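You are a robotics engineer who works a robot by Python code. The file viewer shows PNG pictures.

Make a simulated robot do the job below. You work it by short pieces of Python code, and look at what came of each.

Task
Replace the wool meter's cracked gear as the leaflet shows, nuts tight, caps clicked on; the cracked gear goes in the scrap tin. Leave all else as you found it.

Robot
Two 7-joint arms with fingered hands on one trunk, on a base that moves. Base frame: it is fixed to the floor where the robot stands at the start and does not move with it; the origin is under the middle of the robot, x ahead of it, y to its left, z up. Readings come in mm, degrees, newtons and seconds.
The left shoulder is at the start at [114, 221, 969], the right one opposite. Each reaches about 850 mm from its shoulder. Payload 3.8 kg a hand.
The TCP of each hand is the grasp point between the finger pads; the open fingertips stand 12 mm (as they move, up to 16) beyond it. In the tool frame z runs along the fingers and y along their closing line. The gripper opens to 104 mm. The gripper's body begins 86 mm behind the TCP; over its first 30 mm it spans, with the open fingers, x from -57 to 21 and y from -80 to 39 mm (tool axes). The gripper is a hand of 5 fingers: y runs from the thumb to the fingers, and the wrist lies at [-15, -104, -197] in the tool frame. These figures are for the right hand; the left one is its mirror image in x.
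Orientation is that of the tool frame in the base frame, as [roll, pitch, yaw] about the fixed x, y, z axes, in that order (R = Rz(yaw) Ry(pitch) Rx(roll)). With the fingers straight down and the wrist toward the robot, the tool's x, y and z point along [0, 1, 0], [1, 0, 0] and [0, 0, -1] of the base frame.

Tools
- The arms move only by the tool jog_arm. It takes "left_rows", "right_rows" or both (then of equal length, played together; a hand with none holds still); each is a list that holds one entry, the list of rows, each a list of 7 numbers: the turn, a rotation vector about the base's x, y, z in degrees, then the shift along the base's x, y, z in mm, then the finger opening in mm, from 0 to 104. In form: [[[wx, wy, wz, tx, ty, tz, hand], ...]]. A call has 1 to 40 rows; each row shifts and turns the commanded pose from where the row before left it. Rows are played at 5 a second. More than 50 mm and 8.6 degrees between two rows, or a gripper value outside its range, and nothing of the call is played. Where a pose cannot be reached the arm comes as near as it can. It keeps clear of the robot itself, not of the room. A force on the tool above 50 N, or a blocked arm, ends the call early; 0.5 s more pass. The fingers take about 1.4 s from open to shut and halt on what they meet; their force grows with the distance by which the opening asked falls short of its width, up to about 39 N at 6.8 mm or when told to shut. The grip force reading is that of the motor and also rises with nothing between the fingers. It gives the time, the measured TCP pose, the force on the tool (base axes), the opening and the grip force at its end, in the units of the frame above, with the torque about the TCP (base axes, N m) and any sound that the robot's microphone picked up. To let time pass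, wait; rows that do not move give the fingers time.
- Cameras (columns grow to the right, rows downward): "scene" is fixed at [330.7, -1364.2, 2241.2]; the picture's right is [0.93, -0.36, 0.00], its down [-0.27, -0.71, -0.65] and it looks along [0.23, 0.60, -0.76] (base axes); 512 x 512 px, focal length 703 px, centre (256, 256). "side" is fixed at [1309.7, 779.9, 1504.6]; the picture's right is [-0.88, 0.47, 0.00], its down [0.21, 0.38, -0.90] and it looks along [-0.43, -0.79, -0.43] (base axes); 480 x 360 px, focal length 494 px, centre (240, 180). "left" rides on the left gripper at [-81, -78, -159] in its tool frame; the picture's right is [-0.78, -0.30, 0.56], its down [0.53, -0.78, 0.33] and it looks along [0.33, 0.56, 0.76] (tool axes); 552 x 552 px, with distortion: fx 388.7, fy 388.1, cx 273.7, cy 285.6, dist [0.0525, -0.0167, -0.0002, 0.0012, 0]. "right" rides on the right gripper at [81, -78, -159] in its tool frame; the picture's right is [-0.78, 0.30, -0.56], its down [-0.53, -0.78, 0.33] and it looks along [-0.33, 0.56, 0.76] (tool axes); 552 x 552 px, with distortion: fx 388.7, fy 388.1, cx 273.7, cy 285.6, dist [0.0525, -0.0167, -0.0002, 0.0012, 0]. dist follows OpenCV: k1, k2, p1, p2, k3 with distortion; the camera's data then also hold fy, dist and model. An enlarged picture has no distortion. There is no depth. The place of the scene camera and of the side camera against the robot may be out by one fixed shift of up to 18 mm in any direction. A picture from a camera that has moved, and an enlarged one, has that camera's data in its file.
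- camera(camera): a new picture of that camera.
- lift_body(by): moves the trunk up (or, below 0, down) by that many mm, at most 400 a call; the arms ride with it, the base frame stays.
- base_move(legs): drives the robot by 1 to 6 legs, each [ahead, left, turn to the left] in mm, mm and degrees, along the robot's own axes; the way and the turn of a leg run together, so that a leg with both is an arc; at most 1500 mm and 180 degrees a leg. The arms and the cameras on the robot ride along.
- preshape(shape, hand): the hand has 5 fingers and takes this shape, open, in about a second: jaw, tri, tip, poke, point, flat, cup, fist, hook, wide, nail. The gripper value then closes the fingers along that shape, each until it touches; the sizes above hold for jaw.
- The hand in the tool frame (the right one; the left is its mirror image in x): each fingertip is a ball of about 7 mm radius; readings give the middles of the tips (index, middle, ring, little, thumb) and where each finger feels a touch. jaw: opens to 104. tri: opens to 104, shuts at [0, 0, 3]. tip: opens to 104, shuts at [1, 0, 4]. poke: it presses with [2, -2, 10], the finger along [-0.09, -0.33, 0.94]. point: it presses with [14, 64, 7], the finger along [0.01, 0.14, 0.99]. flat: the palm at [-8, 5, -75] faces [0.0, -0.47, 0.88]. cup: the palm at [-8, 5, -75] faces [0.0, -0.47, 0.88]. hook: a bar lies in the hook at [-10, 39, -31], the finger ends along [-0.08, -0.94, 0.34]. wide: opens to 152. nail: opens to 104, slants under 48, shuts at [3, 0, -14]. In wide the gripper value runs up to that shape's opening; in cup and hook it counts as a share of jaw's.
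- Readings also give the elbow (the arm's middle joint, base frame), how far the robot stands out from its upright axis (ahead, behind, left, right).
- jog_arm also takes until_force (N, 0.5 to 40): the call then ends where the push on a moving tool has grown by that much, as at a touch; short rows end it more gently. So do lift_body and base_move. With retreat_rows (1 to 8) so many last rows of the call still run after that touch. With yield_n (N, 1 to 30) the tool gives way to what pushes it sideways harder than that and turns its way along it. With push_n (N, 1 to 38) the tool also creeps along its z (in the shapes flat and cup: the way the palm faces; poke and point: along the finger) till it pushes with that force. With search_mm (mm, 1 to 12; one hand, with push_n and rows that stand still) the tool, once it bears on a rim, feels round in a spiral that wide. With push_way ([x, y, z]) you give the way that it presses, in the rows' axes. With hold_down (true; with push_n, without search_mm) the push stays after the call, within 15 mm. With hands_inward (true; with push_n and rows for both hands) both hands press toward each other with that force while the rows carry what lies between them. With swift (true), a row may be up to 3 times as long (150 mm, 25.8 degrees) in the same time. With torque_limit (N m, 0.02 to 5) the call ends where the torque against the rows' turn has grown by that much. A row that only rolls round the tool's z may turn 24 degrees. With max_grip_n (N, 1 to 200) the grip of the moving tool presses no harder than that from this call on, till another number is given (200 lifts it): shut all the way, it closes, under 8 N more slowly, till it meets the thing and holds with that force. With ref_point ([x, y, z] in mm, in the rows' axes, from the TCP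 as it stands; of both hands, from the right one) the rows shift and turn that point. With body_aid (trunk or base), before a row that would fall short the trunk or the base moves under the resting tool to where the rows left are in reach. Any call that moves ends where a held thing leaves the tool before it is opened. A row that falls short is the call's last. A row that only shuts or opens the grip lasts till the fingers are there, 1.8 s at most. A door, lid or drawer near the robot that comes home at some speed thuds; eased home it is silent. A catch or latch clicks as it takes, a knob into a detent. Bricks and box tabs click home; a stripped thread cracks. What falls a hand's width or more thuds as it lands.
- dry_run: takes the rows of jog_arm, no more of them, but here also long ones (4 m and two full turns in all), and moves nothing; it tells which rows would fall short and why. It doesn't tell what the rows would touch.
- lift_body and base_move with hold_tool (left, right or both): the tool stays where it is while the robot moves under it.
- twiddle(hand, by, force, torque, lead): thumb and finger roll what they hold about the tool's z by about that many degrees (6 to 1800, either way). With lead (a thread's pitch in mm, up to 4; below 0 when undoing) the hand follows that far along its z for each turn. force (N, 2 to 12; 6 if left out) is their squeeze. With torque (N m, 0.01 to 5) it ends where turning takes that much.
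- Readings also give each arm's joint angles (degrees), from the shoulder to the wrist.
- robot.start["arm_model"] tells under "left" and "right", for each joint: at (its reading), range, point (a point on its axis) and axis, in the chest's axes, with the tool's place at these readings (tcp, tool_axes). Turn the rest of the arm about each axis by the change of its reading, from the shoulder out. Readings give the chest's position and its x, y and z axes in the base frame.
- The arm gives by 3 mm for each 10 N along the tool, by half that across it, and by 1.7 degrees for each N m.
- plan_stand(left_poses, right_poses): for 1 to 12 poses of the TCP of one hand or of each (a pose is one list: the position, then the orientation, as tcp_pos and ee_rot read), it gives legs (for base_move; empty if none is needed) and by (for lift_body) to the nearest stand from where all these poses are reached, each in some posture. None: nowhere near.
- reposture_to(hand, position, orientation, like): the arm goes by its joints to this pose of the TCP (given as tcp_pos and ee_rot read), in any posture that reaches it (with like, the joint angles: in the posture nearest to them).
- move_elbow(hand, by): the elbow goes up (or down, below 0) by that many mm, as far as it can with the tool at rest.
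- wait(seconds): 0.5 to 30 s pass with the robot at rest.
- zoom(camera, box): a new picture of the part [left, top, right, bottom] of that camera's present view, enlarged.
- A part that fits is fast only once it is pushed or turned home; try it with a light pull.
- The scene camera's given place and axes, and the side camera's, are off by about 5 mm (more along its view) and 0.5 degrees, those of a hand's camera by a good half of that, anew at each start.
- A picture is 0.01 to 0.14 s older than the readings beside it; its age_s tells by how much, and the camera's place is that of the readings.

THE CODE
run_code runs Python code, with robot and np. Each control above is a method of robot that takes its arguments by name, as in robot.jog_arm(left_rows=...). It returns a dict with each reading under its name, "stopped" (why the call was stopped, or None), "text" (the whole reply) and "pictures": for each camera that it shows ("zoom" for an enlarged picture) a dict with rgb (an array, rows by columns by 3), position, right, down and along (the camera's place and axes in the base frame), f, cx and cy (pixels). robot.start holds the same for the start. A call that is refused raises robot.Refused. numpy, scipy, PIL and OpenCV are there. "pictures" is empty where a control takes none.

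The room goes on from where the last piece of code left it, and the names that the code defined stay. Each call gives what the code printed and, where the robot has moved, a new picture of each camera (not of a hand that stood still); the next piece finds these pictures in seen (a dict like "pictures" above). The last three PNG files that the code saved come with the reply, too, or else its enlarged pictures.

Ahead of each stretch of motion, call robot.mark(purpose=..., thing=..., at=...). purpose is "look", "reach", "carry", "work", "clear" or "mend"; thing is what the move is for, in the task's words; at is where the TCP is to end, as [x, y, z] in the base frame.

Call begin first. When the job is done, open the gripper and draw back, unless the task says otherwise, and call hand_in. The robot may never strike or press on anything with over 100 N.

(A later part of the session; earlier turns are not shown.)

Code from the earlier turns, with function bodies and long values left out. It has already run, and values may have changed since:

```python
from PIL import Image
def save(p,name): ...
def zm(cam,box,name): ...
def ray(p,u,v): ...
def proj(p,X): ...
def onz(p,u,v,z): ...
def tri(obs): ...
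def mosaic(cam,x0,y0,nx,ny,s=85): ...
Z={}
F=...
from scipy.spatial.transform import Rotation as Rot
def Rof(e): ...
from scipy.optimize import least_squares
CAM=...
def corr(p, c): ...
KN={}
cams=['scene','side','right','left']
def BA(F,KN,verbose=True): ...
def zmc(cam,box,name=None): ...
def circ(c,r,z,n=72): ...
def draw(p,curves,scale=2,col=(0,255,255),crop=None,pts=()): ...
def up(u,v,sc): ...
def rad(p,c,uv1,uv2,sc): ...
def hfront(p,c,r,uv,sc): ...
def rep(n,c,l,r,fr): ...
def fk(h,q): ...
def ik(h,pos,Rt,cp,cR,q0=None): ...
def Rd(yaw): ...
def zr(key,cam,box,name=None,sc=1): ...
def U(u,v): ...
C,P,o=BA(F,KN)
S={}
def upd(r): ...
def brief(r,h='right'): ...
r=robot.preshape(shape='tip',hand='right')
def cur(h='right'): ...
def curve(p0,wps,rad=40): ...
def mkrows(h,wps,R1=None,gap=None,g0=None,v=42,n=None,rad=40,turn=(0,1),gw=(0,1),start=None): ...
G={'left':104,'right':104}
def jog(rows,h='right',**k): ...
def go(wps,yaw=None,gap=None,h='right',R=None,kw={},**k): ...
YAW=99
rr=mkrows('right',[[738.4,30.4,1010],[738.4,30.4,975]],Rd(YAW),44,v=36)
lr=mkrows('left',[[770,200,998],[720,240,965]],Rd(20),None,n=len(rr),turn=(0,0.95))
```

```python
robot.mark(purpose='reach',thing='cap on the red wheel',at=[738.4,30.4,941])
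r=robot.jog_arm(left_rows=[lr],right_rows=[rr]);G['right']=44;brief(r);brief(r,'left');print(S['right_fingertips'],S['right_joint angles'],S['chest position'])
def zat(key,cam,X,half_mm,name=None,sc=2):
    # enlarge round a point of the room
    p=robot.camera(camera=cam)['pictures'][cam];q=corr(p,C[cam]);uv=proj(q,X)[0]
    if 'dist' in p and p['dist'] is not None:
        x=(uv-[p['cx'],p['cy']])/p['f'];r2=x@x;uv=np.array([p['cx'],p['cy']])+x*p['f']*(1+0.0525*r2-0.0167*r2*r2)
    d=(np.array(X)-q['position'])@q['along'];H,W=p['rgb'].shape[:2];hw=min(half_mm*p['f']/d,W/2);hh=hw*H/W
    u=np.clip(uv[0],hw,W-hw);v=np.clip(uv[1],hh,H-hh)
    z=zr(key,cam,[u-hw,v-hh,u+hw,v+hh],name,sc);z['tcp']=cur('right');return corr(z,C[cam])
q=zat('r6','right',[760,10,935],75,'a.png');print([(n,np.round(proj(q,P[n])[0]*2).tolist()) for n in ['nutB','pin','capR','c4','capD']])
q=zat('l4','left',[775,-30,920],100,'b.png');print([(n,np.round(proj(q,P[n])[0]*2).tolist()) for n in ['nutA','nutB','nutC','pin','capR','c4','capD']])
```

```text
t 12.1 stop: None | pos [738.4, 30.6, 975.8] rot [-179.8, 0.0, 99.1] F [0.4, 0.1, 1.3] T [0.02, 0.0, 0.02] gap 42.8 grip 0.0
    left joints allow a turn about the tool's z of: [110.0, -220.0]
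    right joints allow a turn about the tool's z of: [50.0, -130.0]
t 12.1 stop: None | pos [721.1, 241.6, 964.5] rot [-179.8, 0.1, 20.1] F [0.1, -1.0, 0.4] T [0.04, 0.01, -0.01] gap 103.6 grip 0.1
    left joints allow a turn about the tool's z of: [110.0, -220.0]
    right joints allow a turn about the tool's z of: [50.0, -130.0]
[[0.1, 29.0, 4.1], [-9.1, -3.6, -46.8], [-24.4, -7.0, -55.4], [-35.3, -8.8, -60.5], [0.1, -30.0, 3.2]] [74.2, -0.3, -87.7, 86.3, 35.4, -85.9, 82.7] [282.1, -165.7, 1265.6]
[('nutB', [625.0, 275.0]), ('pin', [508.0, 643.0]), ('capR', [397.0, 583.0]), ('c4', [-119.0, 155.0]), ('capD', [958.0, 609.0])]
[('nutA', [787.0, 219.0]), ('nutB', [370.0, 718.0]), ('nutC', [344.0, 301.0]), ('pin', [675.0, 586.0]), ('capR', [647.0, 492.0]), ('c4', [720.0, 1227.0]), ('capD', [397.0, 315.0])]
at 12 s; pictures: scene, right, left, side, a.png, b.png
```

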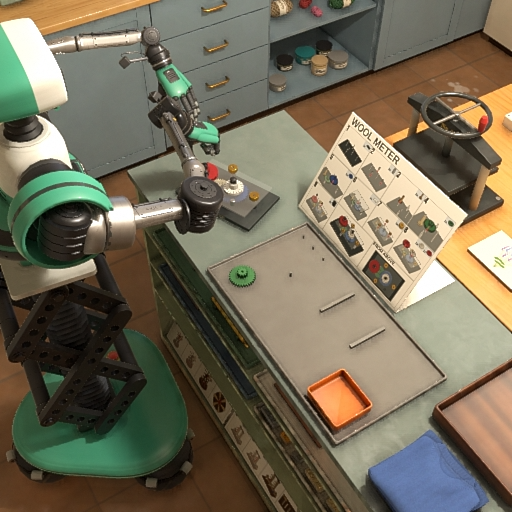

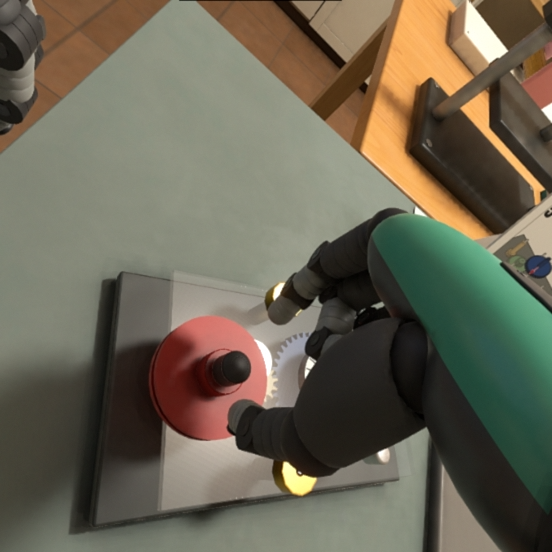

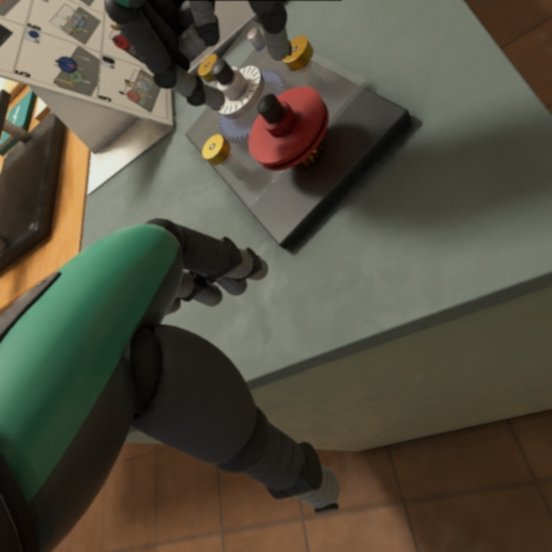

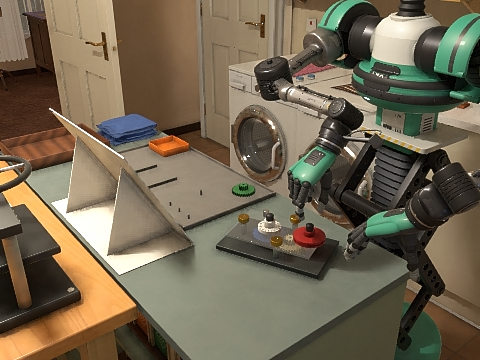

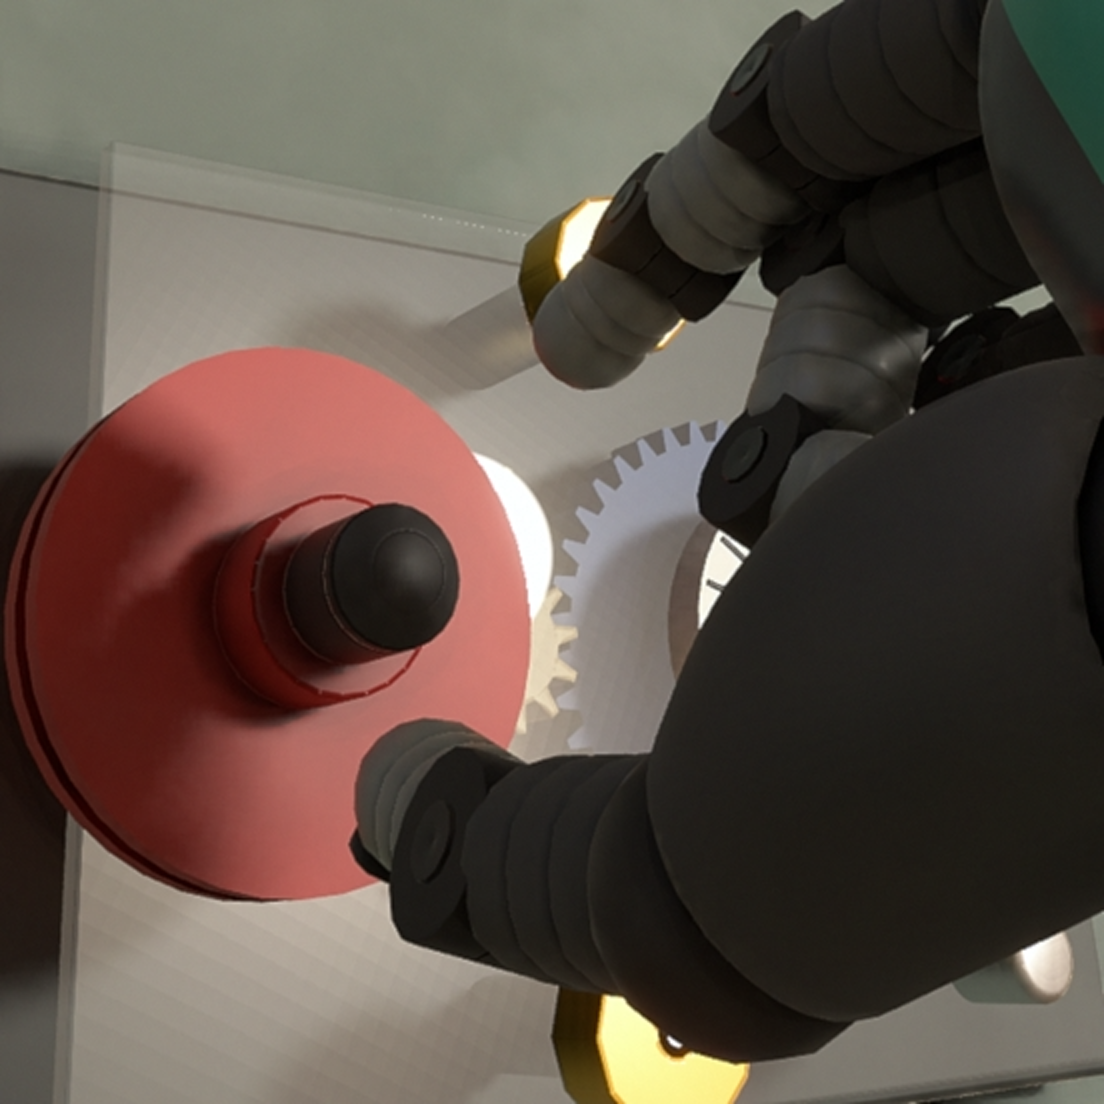

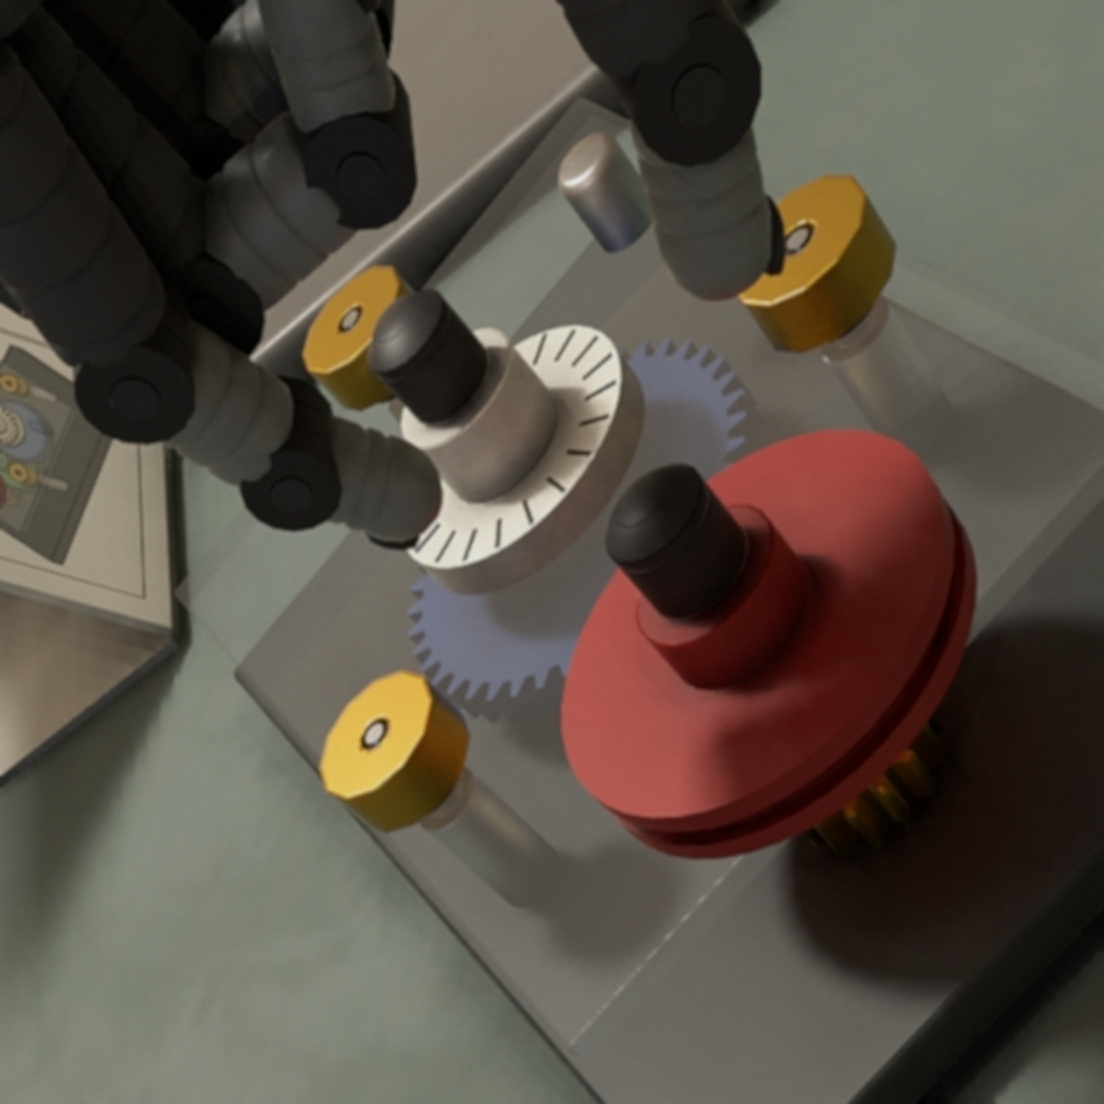

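```python
def tips(h='right'):
    p,R=cur(h);return p+np.array(S[h+'_fingertips'])@R.T
def ball(q,X,r=7):
    d=X-q['position'];d/=np.linalg.norm(d);a=np.cross(d,[0,0,1]);a/=np.linalg.norm(a);b=np.cross(d,a)
    t=np.linspace(0,2*np.pi,49);return X+r*(np.outer(np.cos(t),a)+np.outer(np.sin(t),b))
T=tips()
for key,cam,name in [('r7','right','a.png'),('l5','left','b.png')]:
    q=zat(key,cam,[738,30,958],42)
    cv=[ball(q,T[0]),ball(q,T[4]),circ(P['capR'],9,943.3),circ(P['capR'],9,930.5),circ(P['capR'],13,929.3),circ(P['capR'],36,918.2)]
    Image.fromarray(draw(q,cv,2)).save(name)
q=zat('si2','side',[738,30,950],70)
cv=[ball(q,T[0]),ball(q,T[4]),circ(P['capR'],9,943.3),circ(P['capR'],13,929.3),circ(P['capR'],36,918.2)]
Image.fromarray(draw(q,cv,2)).save('c.png')
```

```text
at 12 s; pictures: a.png, b.png, c.png
```

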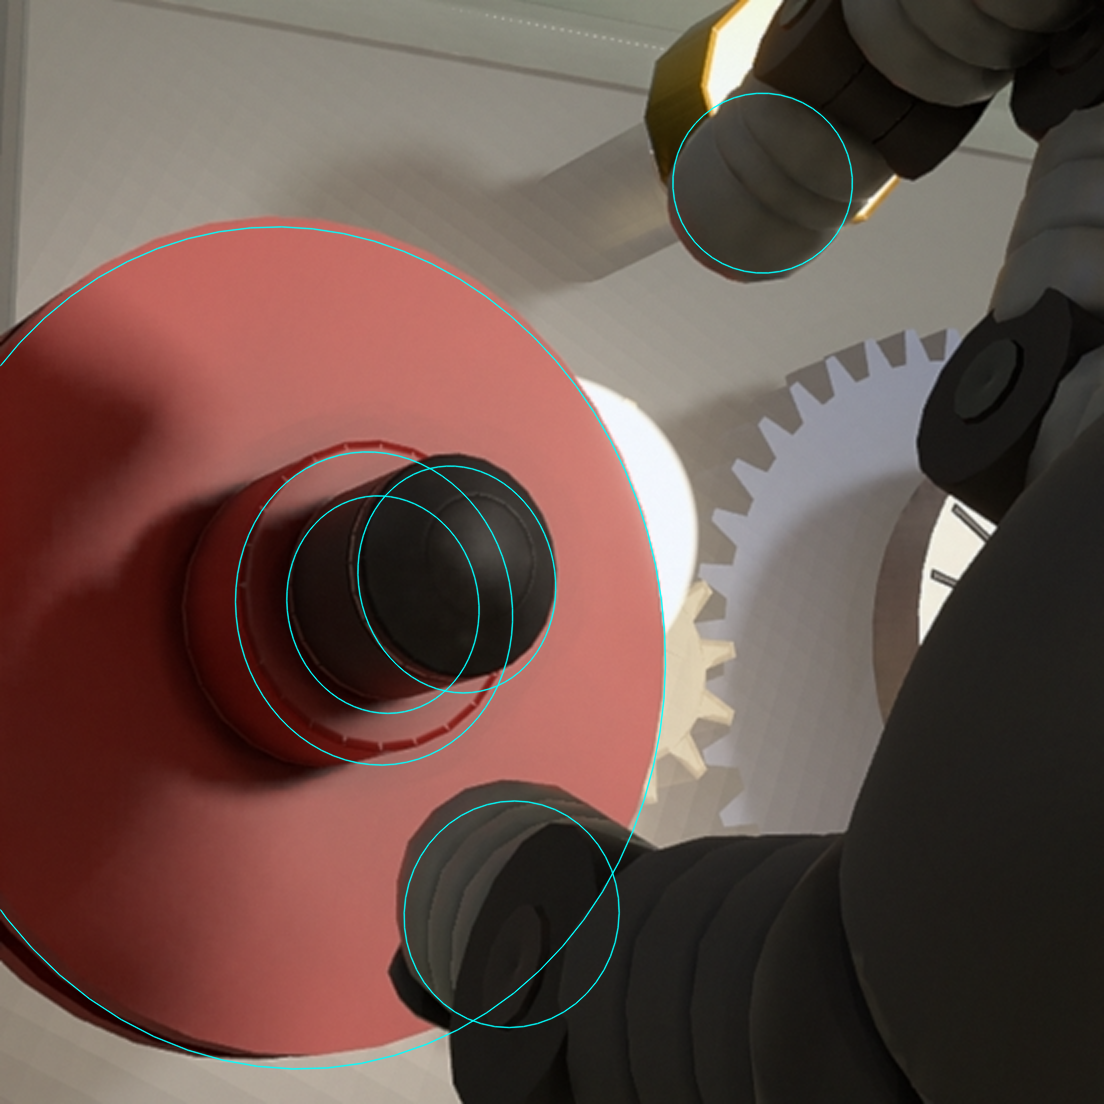

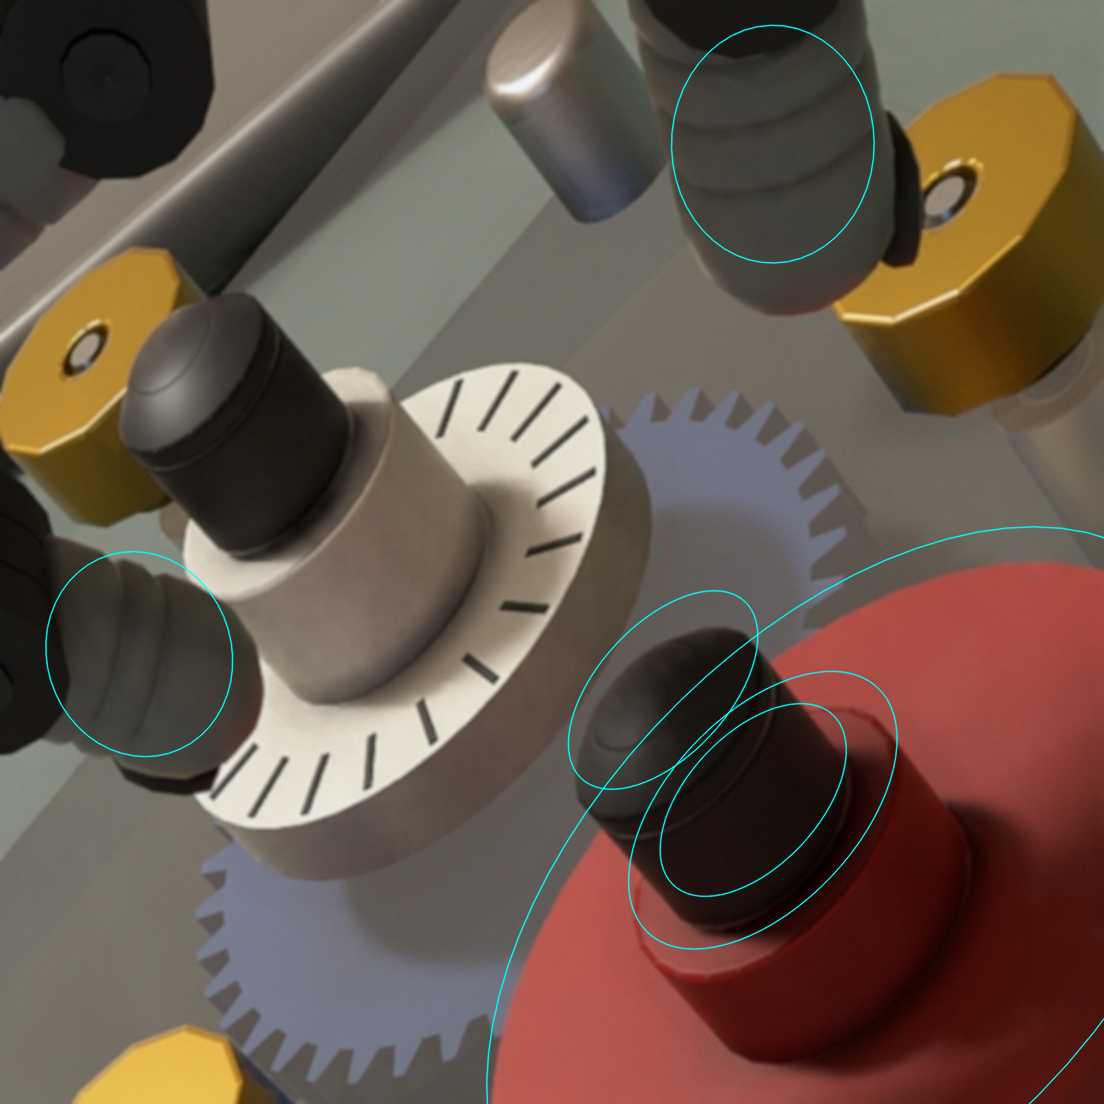

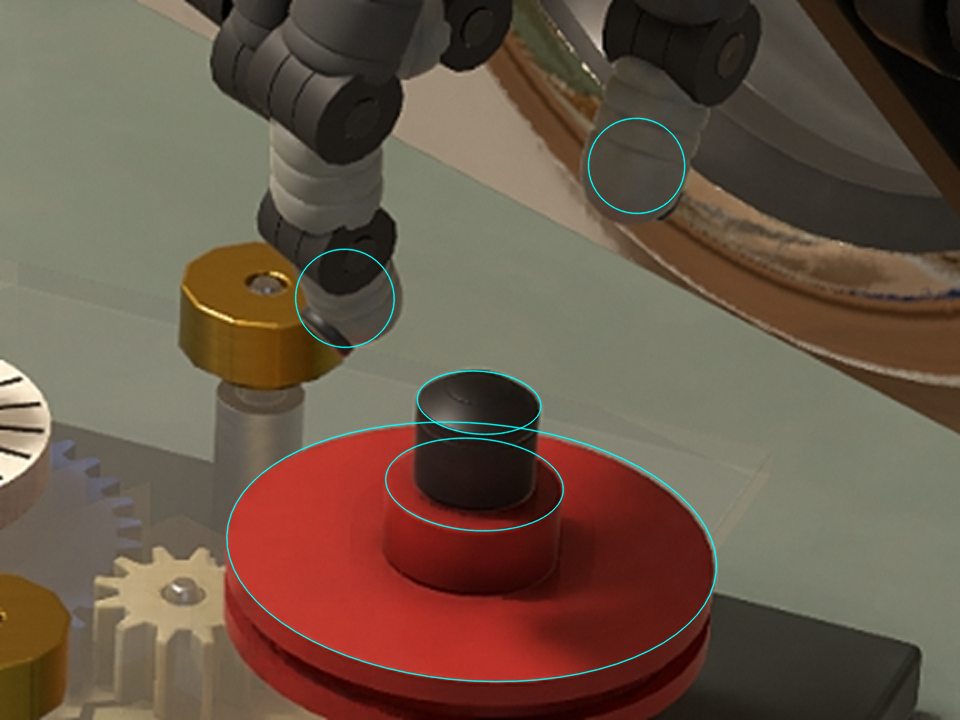

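```python
SIG={k:0.8 for k in ['r','r2','l','l2','r4','r5','l3']}
KS={}
def BA(F,KN):
    names=list(F)
    X0=np.array([P[n] if n in P else (KN[n] if n in KN else tri([(Z[c],u,v) for c,u,v in F[n]])[0]) for n in names])
    keys=sorted({c for n in F for c,_,_ in F[n]})
    def res(x):
        Cc={c:x[6*i:6*i+6] for i,c in enumerate(cams)};X=x[24:].reshape(-1,3);r=[]
        Q={k:corr(Z[k],Cc[CAM[k]]) for k in keys}
        for n,Pp in zip(names,X):
            for c,u,v in F[n]:
                q=Q[c];d=(Pp-q['position'])@q['along']
                sig=max(1.0,SIG.get(c,0.3)*q['f']/d)
                r+=list((proj(q,Pp)[0]-[u,v])/sig)
            if n in KN: r+=list((Pp-KN[n])/KS.get(n,2.5))
        for c in cams:
            if c in('scene','side'): r+=list(Cc[c][:3]/0.4)+list(Cc[c][3:]/12)
            else: r+=list(Cc[c][:3]/0.3)+list(Cc[c][3:]/2.5)
        return np.array(r)
    o=least_squares(res,np.r_[np.concatenate([C[c] for c in cams]),X0.ravel()],loss='soft_l1',max_nfev=30)
    return {c:o.x[6*i:6*i+6] for i,c in enumerate(cams)},dict(zip(names,o.x[24:].reshape(-1,3))),o
def show(ns=None):
    print(C)
    for n in (ns or P): print(n,P[n],[(c,np.round((proj(corr(Z[c],C[CAM[c]]),P[n])[0]-[u,v])*np.linalg.norm(P[n]-Z[c]['position'])/Z[c]['f'],1).tolist()) for c,u,v in F.get(n,[])])
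F['nutA']+=[('l4',*U(797,240)),('r6',*U(675,1038))];F['nutB']+=[('l4',*U(374,734)),('si2',*U(265,285))];F['nutC'].append(('l4',*U(350,319)));F['c3'].append(('l4',*U(236,675)))
F['pin'].append(('si2',*U(183,587)))
F['capR']=[('r7',*U(457,566)),('l5',*U(672,728)),('si2',*U(477,403)),('l3',*U(692,950))]
F['ix1']=[('r7',*U(760,189)),('l5',*U(165,680)),('si2',*U(348,300))];KN['ix1']=T[0];KS['ix1']=0.5
F['th1']=[('r7',*U(509,900)),('l5',*U(785,190)),('si2',*U(635,168))];KN['th1']=T[4];KS['th1']=0.5
C,P,o=BA(F,KN);print(o.cost,T[0],T[4]);show()
```

```text
327.77562375062695 [767.    35.28 971.6 ] [708.75  25.95 972.7 ]
{'scene': array([ 0.54,  0.54,  0.1 ,  1.31, -2.34,  9.7 ]), 'side': array([-0.22, -0.32,  0.53, -0.66,  0.01, -8.66]), 'right': array([ 0.08,  0.02, -0.15, -1.28,  0.29,  4.  ]), 'left': array([ 0.3 ,  0.  ,  0.04,  0.22, -1.56, -4.98])}
nutA [724.04 -44.81 921.92] [('sc', [-0.1, 0.6]), ('si', [0.8, -0.0]), ('r', [-1.2, 0.5]), ('l4', [0.1, -0.2]), ('r6', [0.2, -0.8])]
nutB [814.88  16.84 923.28] [('sc', [-0.8, -0.4]), ('si', [1.0, -0.9]), ('l3', [-0.3, 0.6]), ('l4', [-0.0, -0.3]), ('si2', [-40.5, 47.5])]
nutC [ 830.74 -105.77  921.93] [('sc', [-0.0, 0.2]), ('si', [-0.1, -0.4]), ('r', [-0.2, -0.3]), ('l4', [0.0, 0.1])]
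pin [764.47  -6.37 898.85] [('sc', [0.6, -0.1]), ('si', [0.1, -0.7]), ('r', [-0.6, -0.1]), ('l3', [0.9, -0.1]), ('si2', [0.1, 0.1])]
capD [793.18 -48.73 944.45] [('sc', [0.1, -0.1]), ('si', [0.3, 0.2]), ('r', [0.7, 0.1])]
capR [739.43  31.1  943.6 ] [('r7', [-0.0, 0.1]), ('l5', [-0.2, -0.1]), ('si2', [0.1, 0.1]), ('l3', [0.3, -0.6])]
knob [ 769.91 -104.37  922.01] [('sc', [0.2, -0.2]), ('si', [0.3, 0.0]), ('r', [0.1, 0.4])]
c1 [650.56  29.62 872.43] [('sc', [-0.0, -0.1]), ('si', [-0.1, 0.1]), ('r', [0.8, -1.9]), ('l', [1.0, 1.9])]
c2 [ 788.06 -175.2   872.97] [('sc', [0.1, -0.4]), ('r', [-0.1, 1.3])]
c3 [911.19 -93.24 873.69] [('sc', [0.3, -0.2]), ('si', [0.2, 0.2]), ('l4', [0.1, -0.2])]
c4 [773.68 113.23 875.01] [('sc', [-0.0, -0.1]), ('si', [-0.6, -0.3]), ('l', [-0.6, 1.6]), ('l3', [0.4, 0.1])]
green [ 716.73 -315.69  889.33] [('sct', [-0.3, -0.2]), ('sit', [-0.3, 0.5]), ('r5', [0.4, 0.2])]
peg1 [ 913.   -249.91  877.54] [('sct', [-0.2, 0.1]), ('sit', [-0.1, 0.2]), ('r2', [0.4, -0.0]), ('r4', [-0.2, -0.2])]
peg2 [ 921.26 -293.7   876.73] [('sct', [0.2, 0.6]), ('sit', [0.3, -0.3]), ('r2', [0.4, -0.0]), ('r4', [-0.6, -0.6])]
peg3 [ 928.55 -338.26  877.08] [('sct', [0.0, 0.4]), ('sit', [0.6, 0.4]), ('r2', [0.7, -0.3]), ('r4', [-0.2, -0.2])]
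peg4 [ 830.52 -355.93  880.83] [('sct', [-0.0, 0.2]), ('sit', [-0.3, -0.4]), ('r4', [-0.3, -0.1])]
bar1 [ 853.76 -481.23  874.62] [('sct', [-0.3, 0.0]), ('sit', [-0.8, -0.0])]
tray1 [ 943.18 -208.05  870.53] [('sct', [-0.2, -0.7]), ('sit', [-1.5, -0.6]), ('r2', [-0.8, 1.1])]
tray2 [ 646.37 -259.48  869.08] [('sct', [-0.1, -0.0]), ('sit', [-0.1, 0.0])]
tab1 [549.86 176.85 863.12] [('sch', [-0.8, 0.6]), ('l2', [-0.4, -0.4])]
lth [460.16 208.76 998.62] [('sch', [-0.4, -0.2]), ('sih', [-0.5, 0.5])]
rth [ 408.31 -192.97 1043.64] [('sch', [0.2, 0.0]), ('sih', [0.2, -0.1])]
lix [579.38 204.35 994.51] [('sch', [1.8, 1.1]), ('sih', [2.7, -0.6])]
ix1 [766.87  35.22 971.58] [('r7', [-0.1, 0.0]), ('l5', [0.0, 0.3]), ('si2', [-0.1, -0.4])]
th1 [709.62  26.32 972.67] [('r7', [-0.0, 0.3]), ('l5', [-0.1, -0.0]), ('si2', [0.0, 0.0])]
at 12 s; pictures: none, as the robot has not moved
```

```python
F['nutB']=[f for f in F['nutB'] if f[0]!='si2'];F['nutA'].append(('si2',*U(265,285)))
F['c1']=[f for f in F['c1'] if f[0] in('sc','si')]
EQ=[('nutA','nutB'),('nutA','nutC'),('c1','c2'),('c1','c3'),('c1','c4'),('peg1','peg2'),('peg1','peg3'),('tray1','tray2')]
def BA(F,KN):
    names=list(F)
    X0=np.array([P[n] if n in P else (KN[n] if n in KN else tri([(Z[c],u,v) for c,u,v in F[n]])[0]) for n in names])
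    keys=sorted({c for n in F for c,_,_ in F[n]})
    def res(x):
        Cc={c:x[6*i:6*i+6] for i,c in enumerate(cams)};X=x[24:].reshape(-1,3);r=[]
        Q={k:corr(Z[k],Cc[CAM[k]]) for k in keys}
        for n,Pp in zip(names,X):
            for c,u,v in F[n]:
                q=Q[c];d=(Pp-q['position'])@q['along']
                sig=max(1.0,SIG.get(c,0.3)*q['f']/d)
                r+=list((proj(q,Pp)[0]-[u,v])/sig)
            if n in KN: r+=list((Pp-KN[n])/KS.get(n,2.5))
        for a,b in EQ:
            if a in names and b in names: r.append((X[names.index(a),2]-X[names.index(b),2])/0.3)
        for c in cams:
            if c in('scene','side'): r+=list(Cc[c][:3]/0.4)+list(Cc[c][3:]/12)
            else: r+=list(Cc[c][:3]/0.3)+list(Cc[c][3:]/[2.5,2.5,4])
        return np.array(r)
    o=least_squares(res,np.r_[np.concatenate([C[c] for c in cams]),X0.ravel()],loss='soft_l1',max_nfev=30)
    return {c:o.x[6*i:6*i+6] for i,c in enumerate(cams)},dict(zip(names,o.x[24:].reshape(-1,3))),o
C,P,o=BA(F,KN);print(o.cost);show()
```

```text
33.79698385963938
{'scene': array([  0.23,   0.46,   0.19,   3.81, -11.66,   7.33]), 'side': array([ -0.04,  -0.28,   0.44,  -1.62,   3.44, -10.6 ]), 'right': array([ 0.01,  0.15, -0.26, -1.81,  0.29,  4.03]), 'left': array([ 0.32,  0.18, -0.11, -0.07, -1.37, -5.29])}
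nutA [723.97 -45.44 921.58] [('sc', [-0.0, 0.7]), ('si', [0.4, 0.3]), ('r', [-0.9, 0.3]), ('l4', [0.1, -0.0]), ('r6', [0.2, -0.7]), ('si2', [0.1, -0.5])]
nutB [815.55  15.92 921.74] [('sc', [0.1, 0.3]), ('si', [-0.1, 0.1]), ('l3', [-0.1, 0.1]), ('l4', [0.1, 0.1])]
nutC [ 830.67 -106.22  921.54] [('sc', [-0.0, 0.1]), ('si', [-0.1, -0.2]), ('r', [-0.1, -0.5]), ('l4', [0.0, -0.0])]
pin [763.98  -7.03 898.46] [('sc', [0.4, -0.1]), ('si', [0.0, -0.7]), ('r', [-0.5, -0.2]), ('l3', [0.9, 0.3]), ('si2', [-0.0, 0.1])]
capD [792.98 -49.34 944.12] [('sc', [-0.1, -0.0]), ('si', [0.2, 0.3]), ('r', [1.1, -0.1])]
capR [739.22  30.86 943.47] [('r7', [-0.1, 0.1]), ('l5', [-0.2, -0.1]), ('si2', [0.1, 0.2]), ('l3', [-0.1, -0.6])]
knob [ 769.64 -104.96  921.88] [('sc', [0.1, -0.1]), ('si', [0.3, 0.2]), ('r', [0.4, 0.2])]
c1 [650.01  28.86 873.03] [('sc', [-0.3, -0.6]), ('si', [-0.4, -0.6])]
c2 [ 787.73 -175.87  873.01] [('sc', [0.1, -0.5]), ('r', [0.0, 1.2])]
c3 [911.05 -93.79 872.97] [('sc', [0.3, -0.4]), ('si', [0.2, 0.4]), ('l4', [0.1, -0.4])]
c4 [773.44 112.85 873.36] [('sc', [-0.1, 0.2]), ('si', [-0.9, 0.6]), ('l', [-0.1, 3.1]), ('l3', [0.6, 0.2])]
green [ 716.48 -316.24  889.99] [('sct', [-0.3, -0.3]), ('sit', [-0.2, 0.6]), ('r5', [0.5, 0.3])]
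peg1 [ 912.95 -250.61  877.06] [('sct', [-0.1, 0.2]), ('sit', [-0.1, 0.6]), ('r2', [0.2, 0.2]), ('r4', [-0.1, -0.2])]
peg2 [ 921.01 -294.42  876.99] [('sct', [0.2, 0.3]), ('sit', [0.5, -0.5]), ('r2', [0.5, -0.1]), ('r4', [-0.4, -0.7])]
peg3 [ 928.44 -338.99  877.06] [('sct', [0.1, 0.3]), ('sit', [0.7, 0.5]), ('r2', [0.6, -0.2]), ('r4', [-0.1, -0.3])]
peg4 [ 830.3  -356.6   881.15] [('sct', [-0.0, 0.1]), ('sit', [-0.1, -0.3]), ('r4', [-0.2, -0.2])]
bar1 [ 853.57 -482.02  875.27] [('sct', [-0.3, 0.0]), ('sit', [-0.7, -0.0])]
tray1 [ 943.01 -208.88  869.99] [('sct', [-0.2, -0.7]), ('sit', [-1.5, -0.5]), ('r2', [-0.9, 1.4])]
tray2 [ 645.9  -260.21  869.97] [('sct', [-0.1, -0.1]), ('sit', [-0.2, -0.1])]
tab1 [549.51 176.01 862.94] [('sch', [-0.6, 0.5]), ('l2', [-0.3, -0.4])]
lth [459.92 208.75 998.87] [('sch', [-0.7, -0.4]), ('sih', [-1.0, 0.7])]
rth [ 408.35 -192.82 1045.22] [('sch', [0.2, 0.1]), ('sih', [0.2, 0.1])]
lix [579.21 204.06 994.42] [('sch', [1.5, 0.9]), ('sih', [2.0, -0.6])]
ix1 [766.76  35.12 971.44] [('r7', [-0.1, -0.1]), ('l5', [0.0, 0.2]), ('si2', [-0.1, -0.4])]
th1 [709.44  26.25 972.74] [('r7', [-0.0, 0.3]), ('l5', [-0.1, -0.1]), ('si2', [0.0, 0.1])]
at 12 s; pictures: none, as the robot has not moved
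```

```python
def hold(n=1,gap=None,h='right'): return [[0,0,0,0,0,0,float(G[h] if gap is None else gap)] for _ in range(n)]
rows=mkrows('right',[[739.4,30.9,941.3]],Rd(YAW),30,v=10)
r=jog(rows+hold(1,0),max_grip_n=25)
print(S['right_fingertips'],tips()[[0,4]])
q=zat('t','right',[739,31,938],40,'a.png');q=zat('t','left',[739,31,938],45,'b.png')
```

```text
t 15.2 stop: None | pos [740.0, 30.3, 941.5] rot [179.7, 0.3, 99.0] F [0.4, -0.4, -1.1] T [-0.02, -0.04, -0.03] gap 10.0 grip 25.3
    right_touch: [[1.9, 6.9, 4.6], -, -, -, [0.0, -8.3, 2.0]]
    right joints allow a turn about the tool's z of: [50.0, -130.0]
[[1.0, 11.4, 5.6], [-7.5, -2.6, -53.0], [-25.2, -6.9, -60.5], [-36.2, -6.8, -67.2], [0.3, -13.6, 3.2]] [[751.14  33.05 935.95]
 [726.54  28.45 938.23]]
at 15 s; pictures: scene, right, side, a.png, b.png
```

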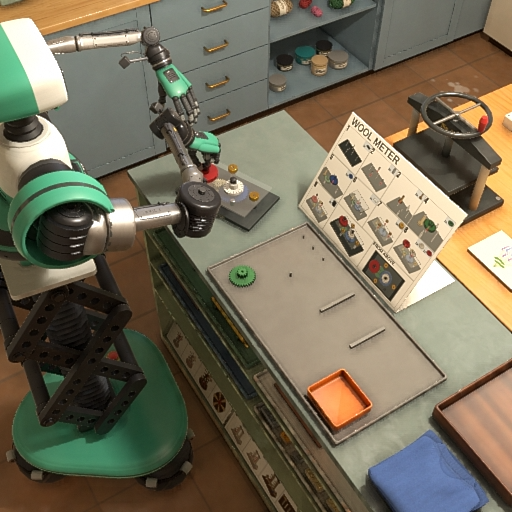

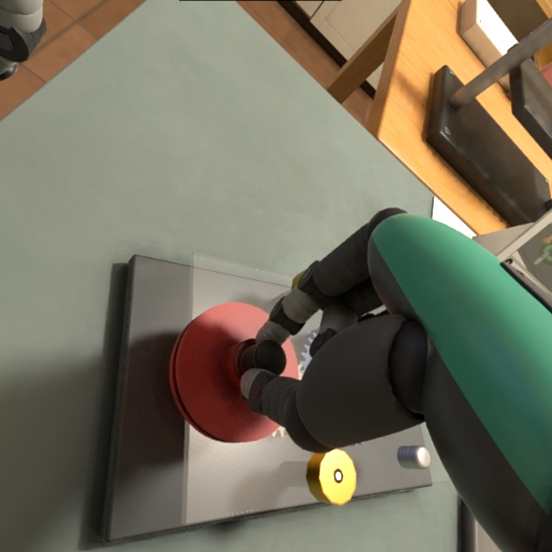

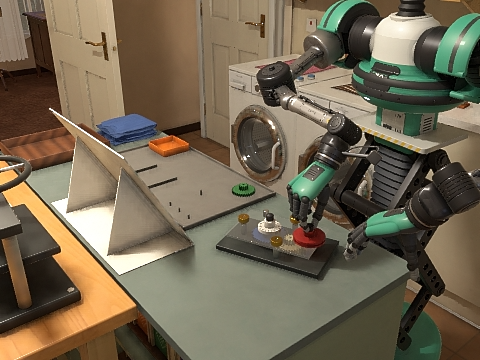

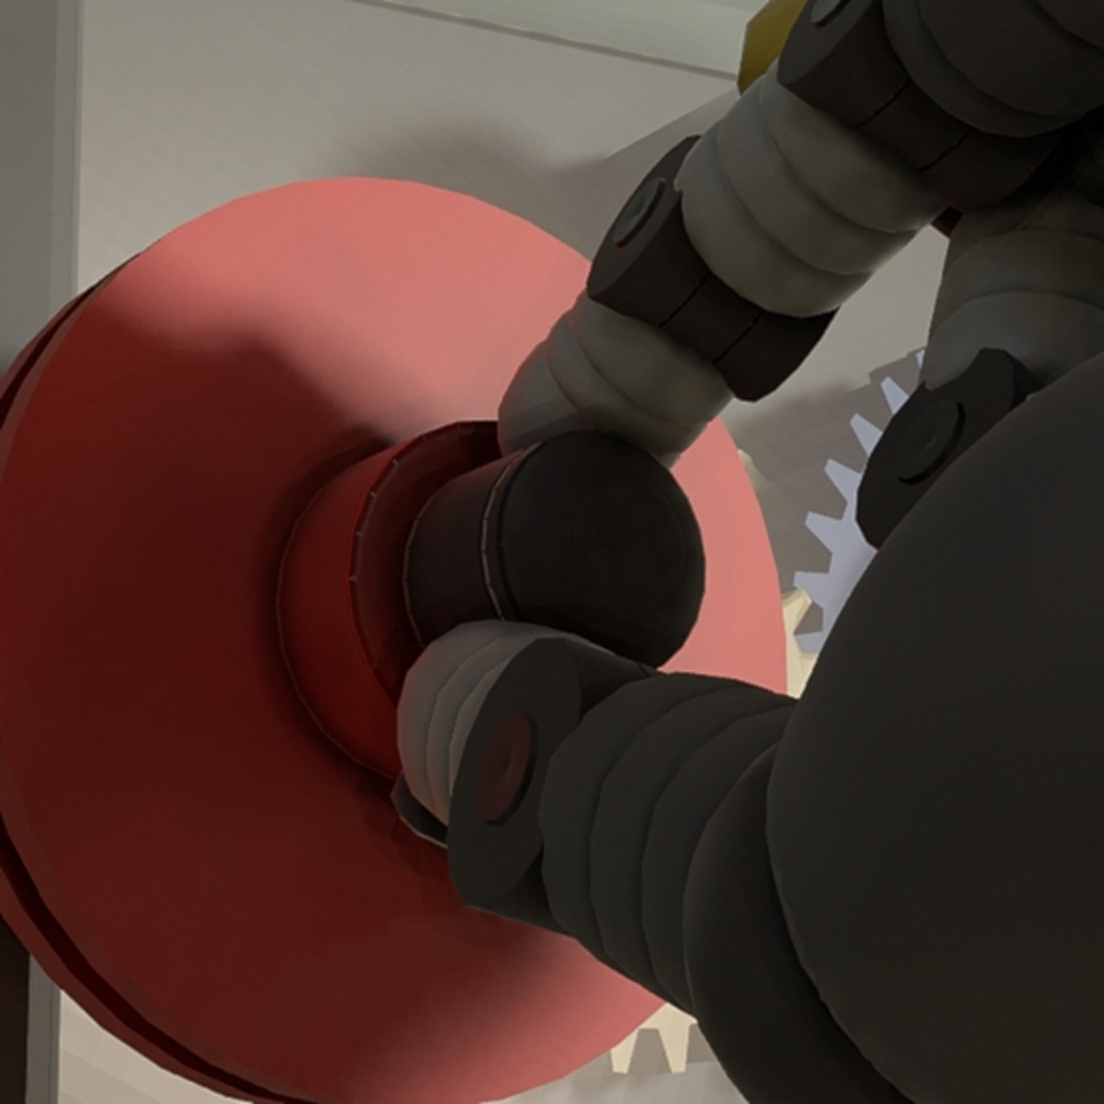

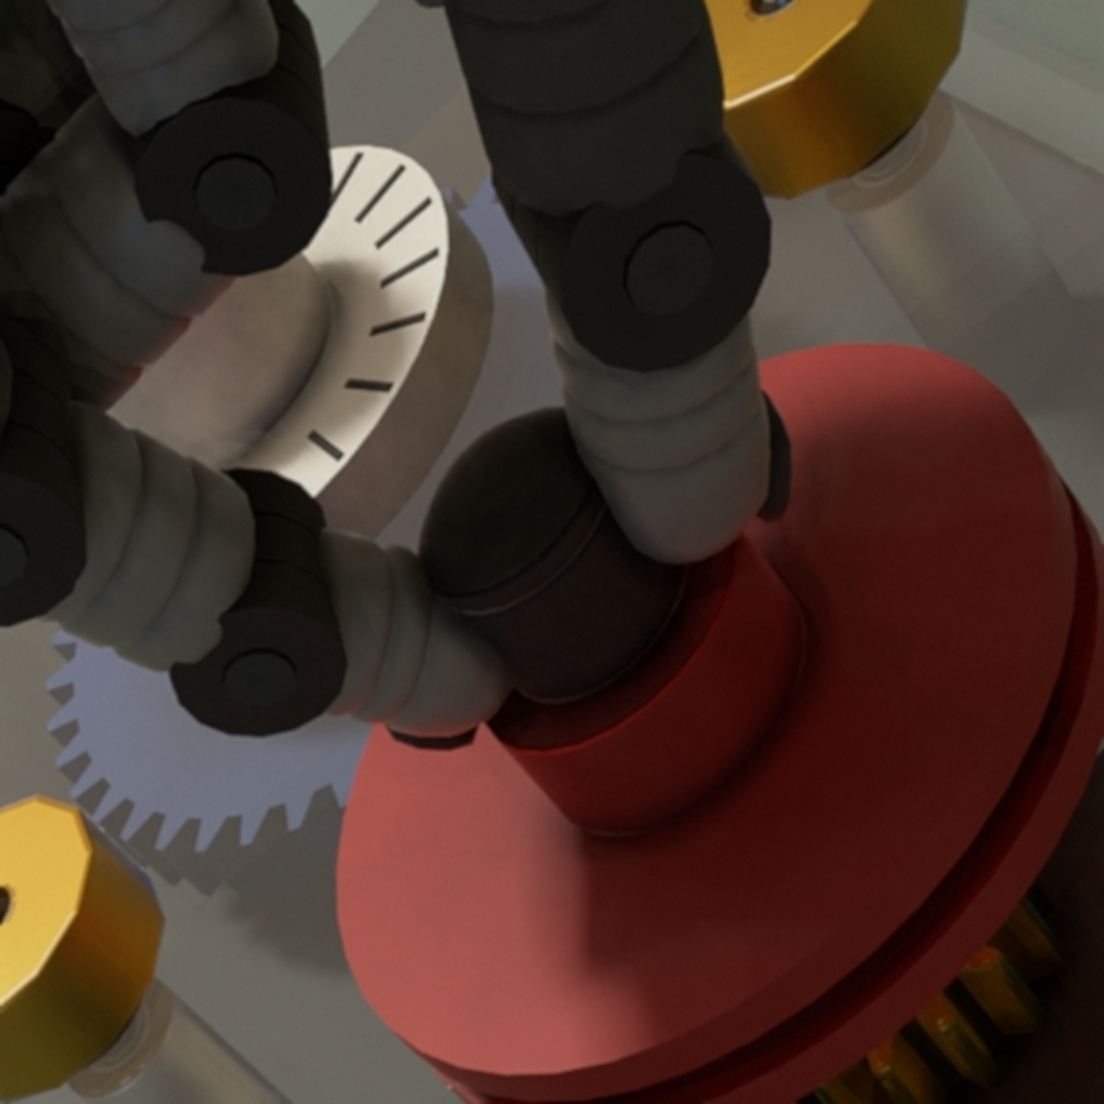

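```python
GR={'capR':cur()}
robot.mark(purpose='work',thing='cap on the red wheel',at=[740,30.3,951])
r=jog([[0,0,0,0,0,1.5,0]]*6,until_force=16)
print(S['right_fingertips'])
q=zat('t','right',[739,31,938],40,'a.png');q=zat('t','left',[739,31,925],80,'b.png')
```

```text
t 16.6 stop: None | pos [740.9, 31.1, 949.5] rot [179.8, 0.3, 99.1] F [-0.6, 0.0, -0.5] T [0.01, -0.02, 0.01] gap 10.0 grip 24.8
    right_touch: [[1.2, 8.5, 3.8], -, -, -, [0.8, -9.3, 1.6]]
    right joints allow a turn about the tool's z of: [50.0, -130.0]
    heard: pop
[[1.0, 11.4, 5.6], [-7.1, -2.2, -59.1], [-25.1, -4.9, -64.3], [-37.0, -5.2, -70.3], [-0.1, -13.1, 2.1]]
at 17 s; pictures: scene, right, side, a.png, b.png
```

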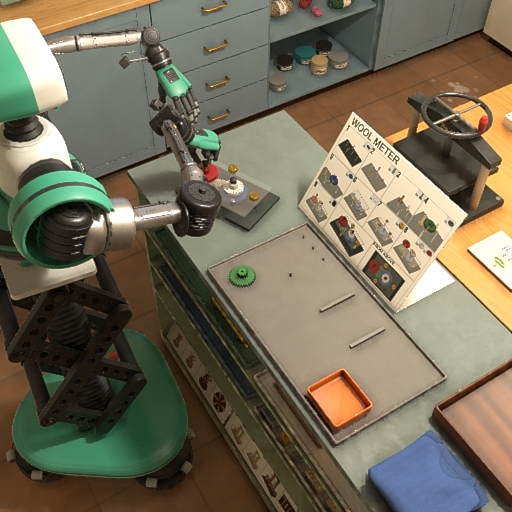

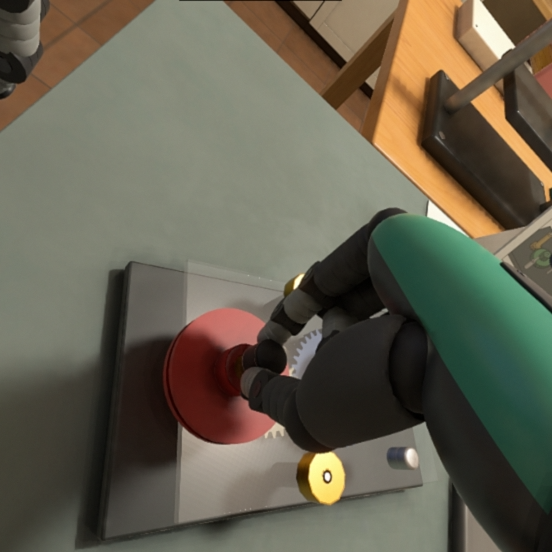

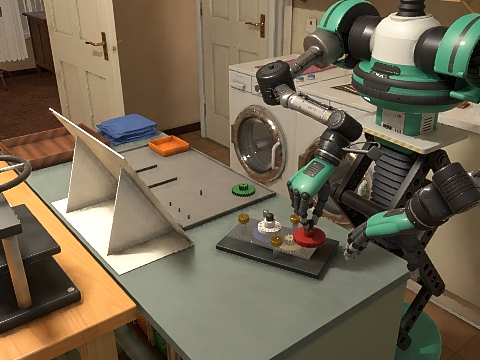

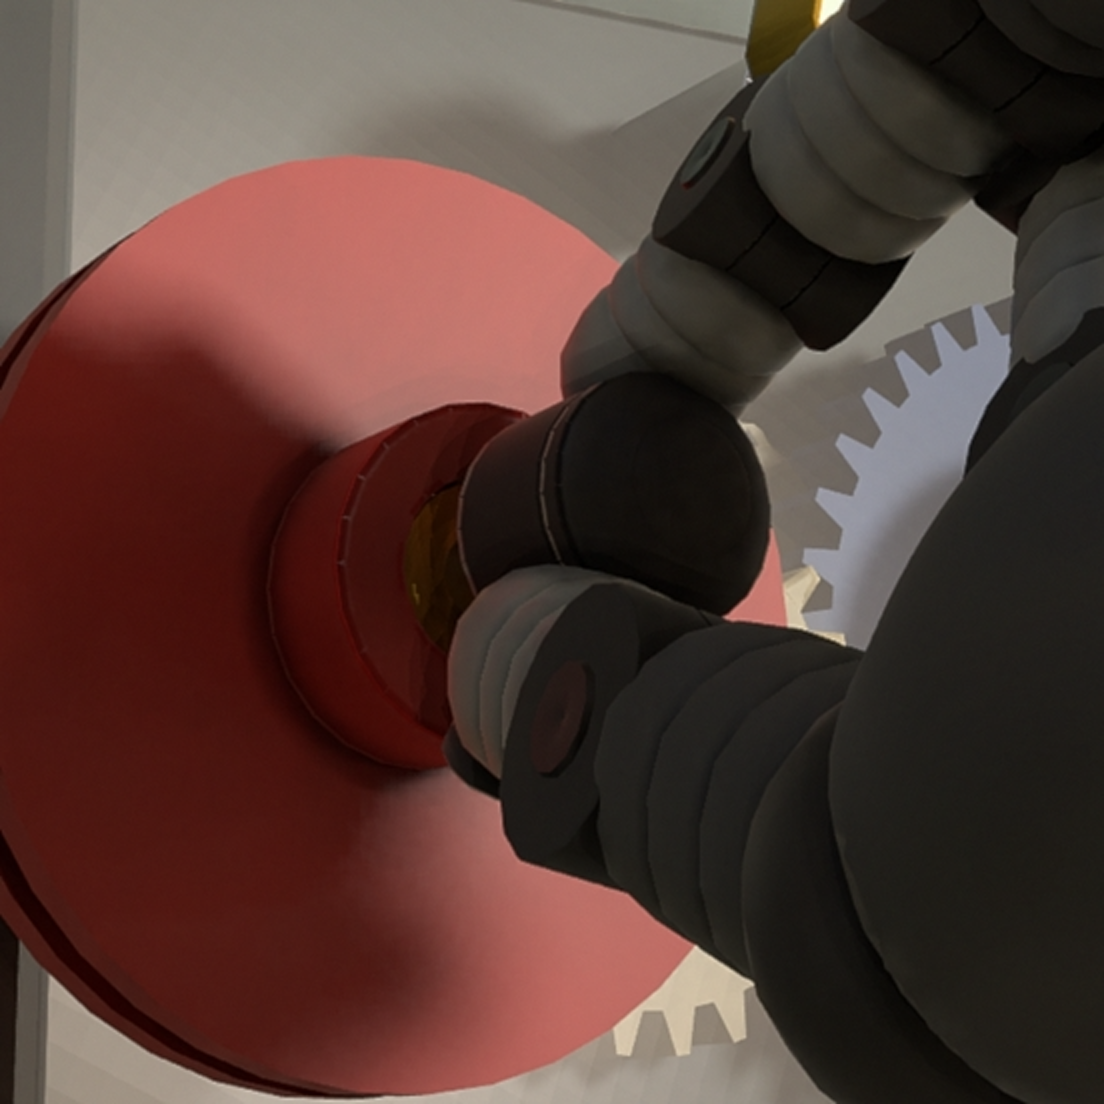

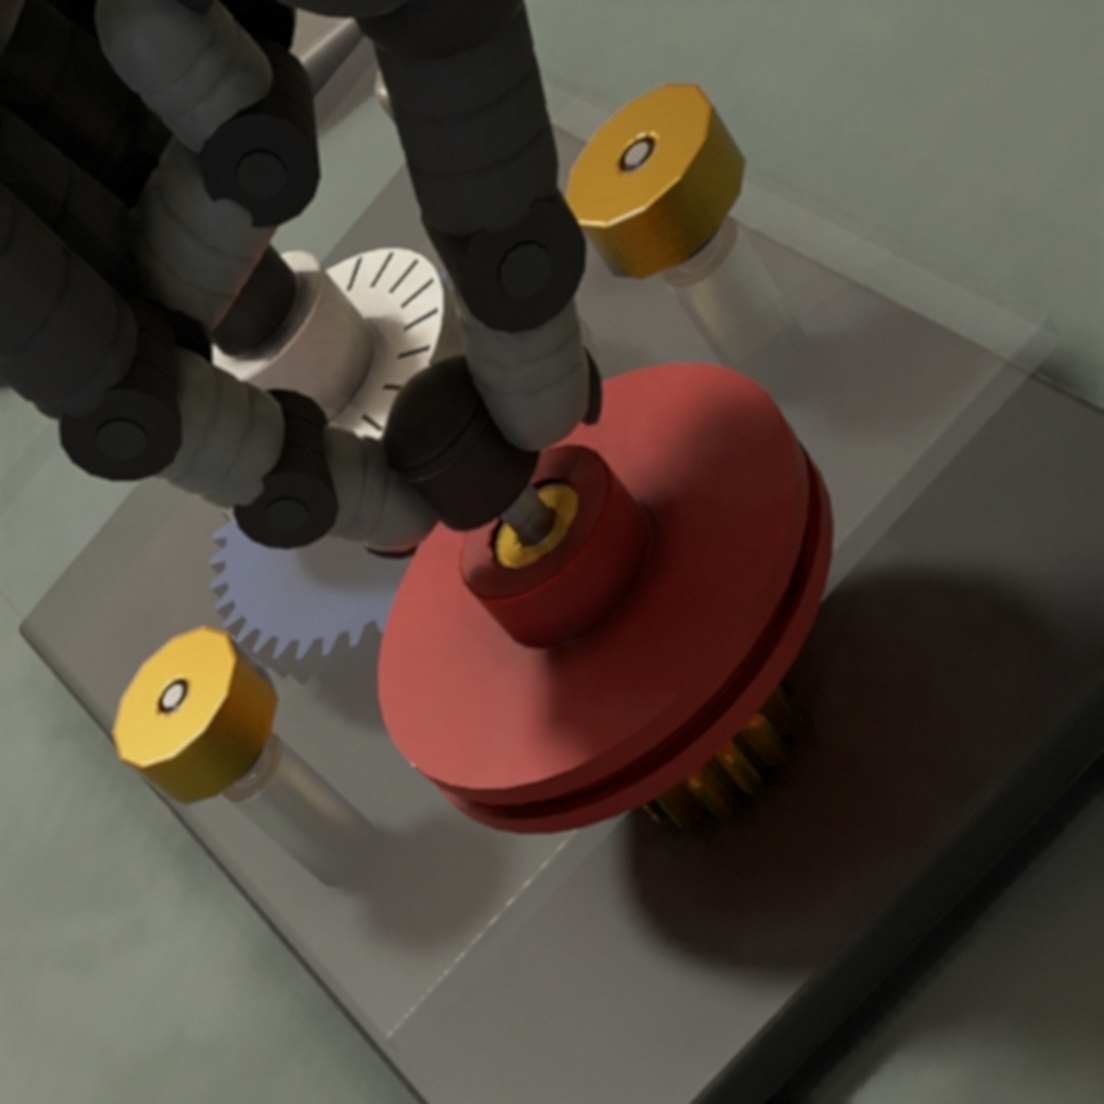

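```python
SP={'capR':[785,-275],'capD':[842,-272],'red':[742,-420],'dial':[762,-505]}
robot.mark(purpose='carry',thing='cap from the red wheel',at=[785,-275,878])
p0,_=cur()
r=go([[p0[0],p0[1],990],[785,-275,965],[785,-275,884]],YAW,rad=35)
r=jog([[0,0,0,0,0,-1.0,0]]*10,until_force=2.0)
print(S['right_fingertips'])
q=zat('t','right',[785,-275,873],40,'a.png');q=zat('t','side',[785,-275,880],80,'b.png')
```

```text
t 19.6 stop: None | pos [783.8, -275.1, 882.7] rot [180.0, -0.1, 99.1] F [0.1, 0.9, -0.1] T [-0.01, 0.02, -0.01] gap 10.0 grip 25.1
    right_touch: [[0.9, 8.1, 4.3], -, -, -, [1.4, -9.5, 2.1]]
    right joints allow a turn about the tool's z of: [120.0, -40.0]
t 21.8 stop: stopped in row 8 (right hand): the force on the tool changed by as much as was asked; the commanded pose now lies on the row's line, as far along as the tool got | pos [786.0, -275.3, 876.1] rot [179.9, -0.1, 99.1] F [-0.3, -0.2, 1.2] T [0.0, 0.0, 0.02] gap 10.0 grip 25.1
    right_touch: [[1.0, 8.4, 4.1], -, -, -, [1.0, -9.3, 2.4]]
    right joints allow a turn about the tool's z of: [130.0, -40.0]
    stopped in row 8 (right hand): the force on the tool changed by as much as was asked; the commanded pose now lies on the row's line, as far along as the tool got
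[[1.0, 11.4, 5.6], [-7.1, -2.2, -59.1], [-24.6, -4.2, -65.2], [-37.0, -5.2, -70.3], [3.1, -12.6, 2.1]]
at 22 s; pictures: scene, right, side, a.png, b.png
```

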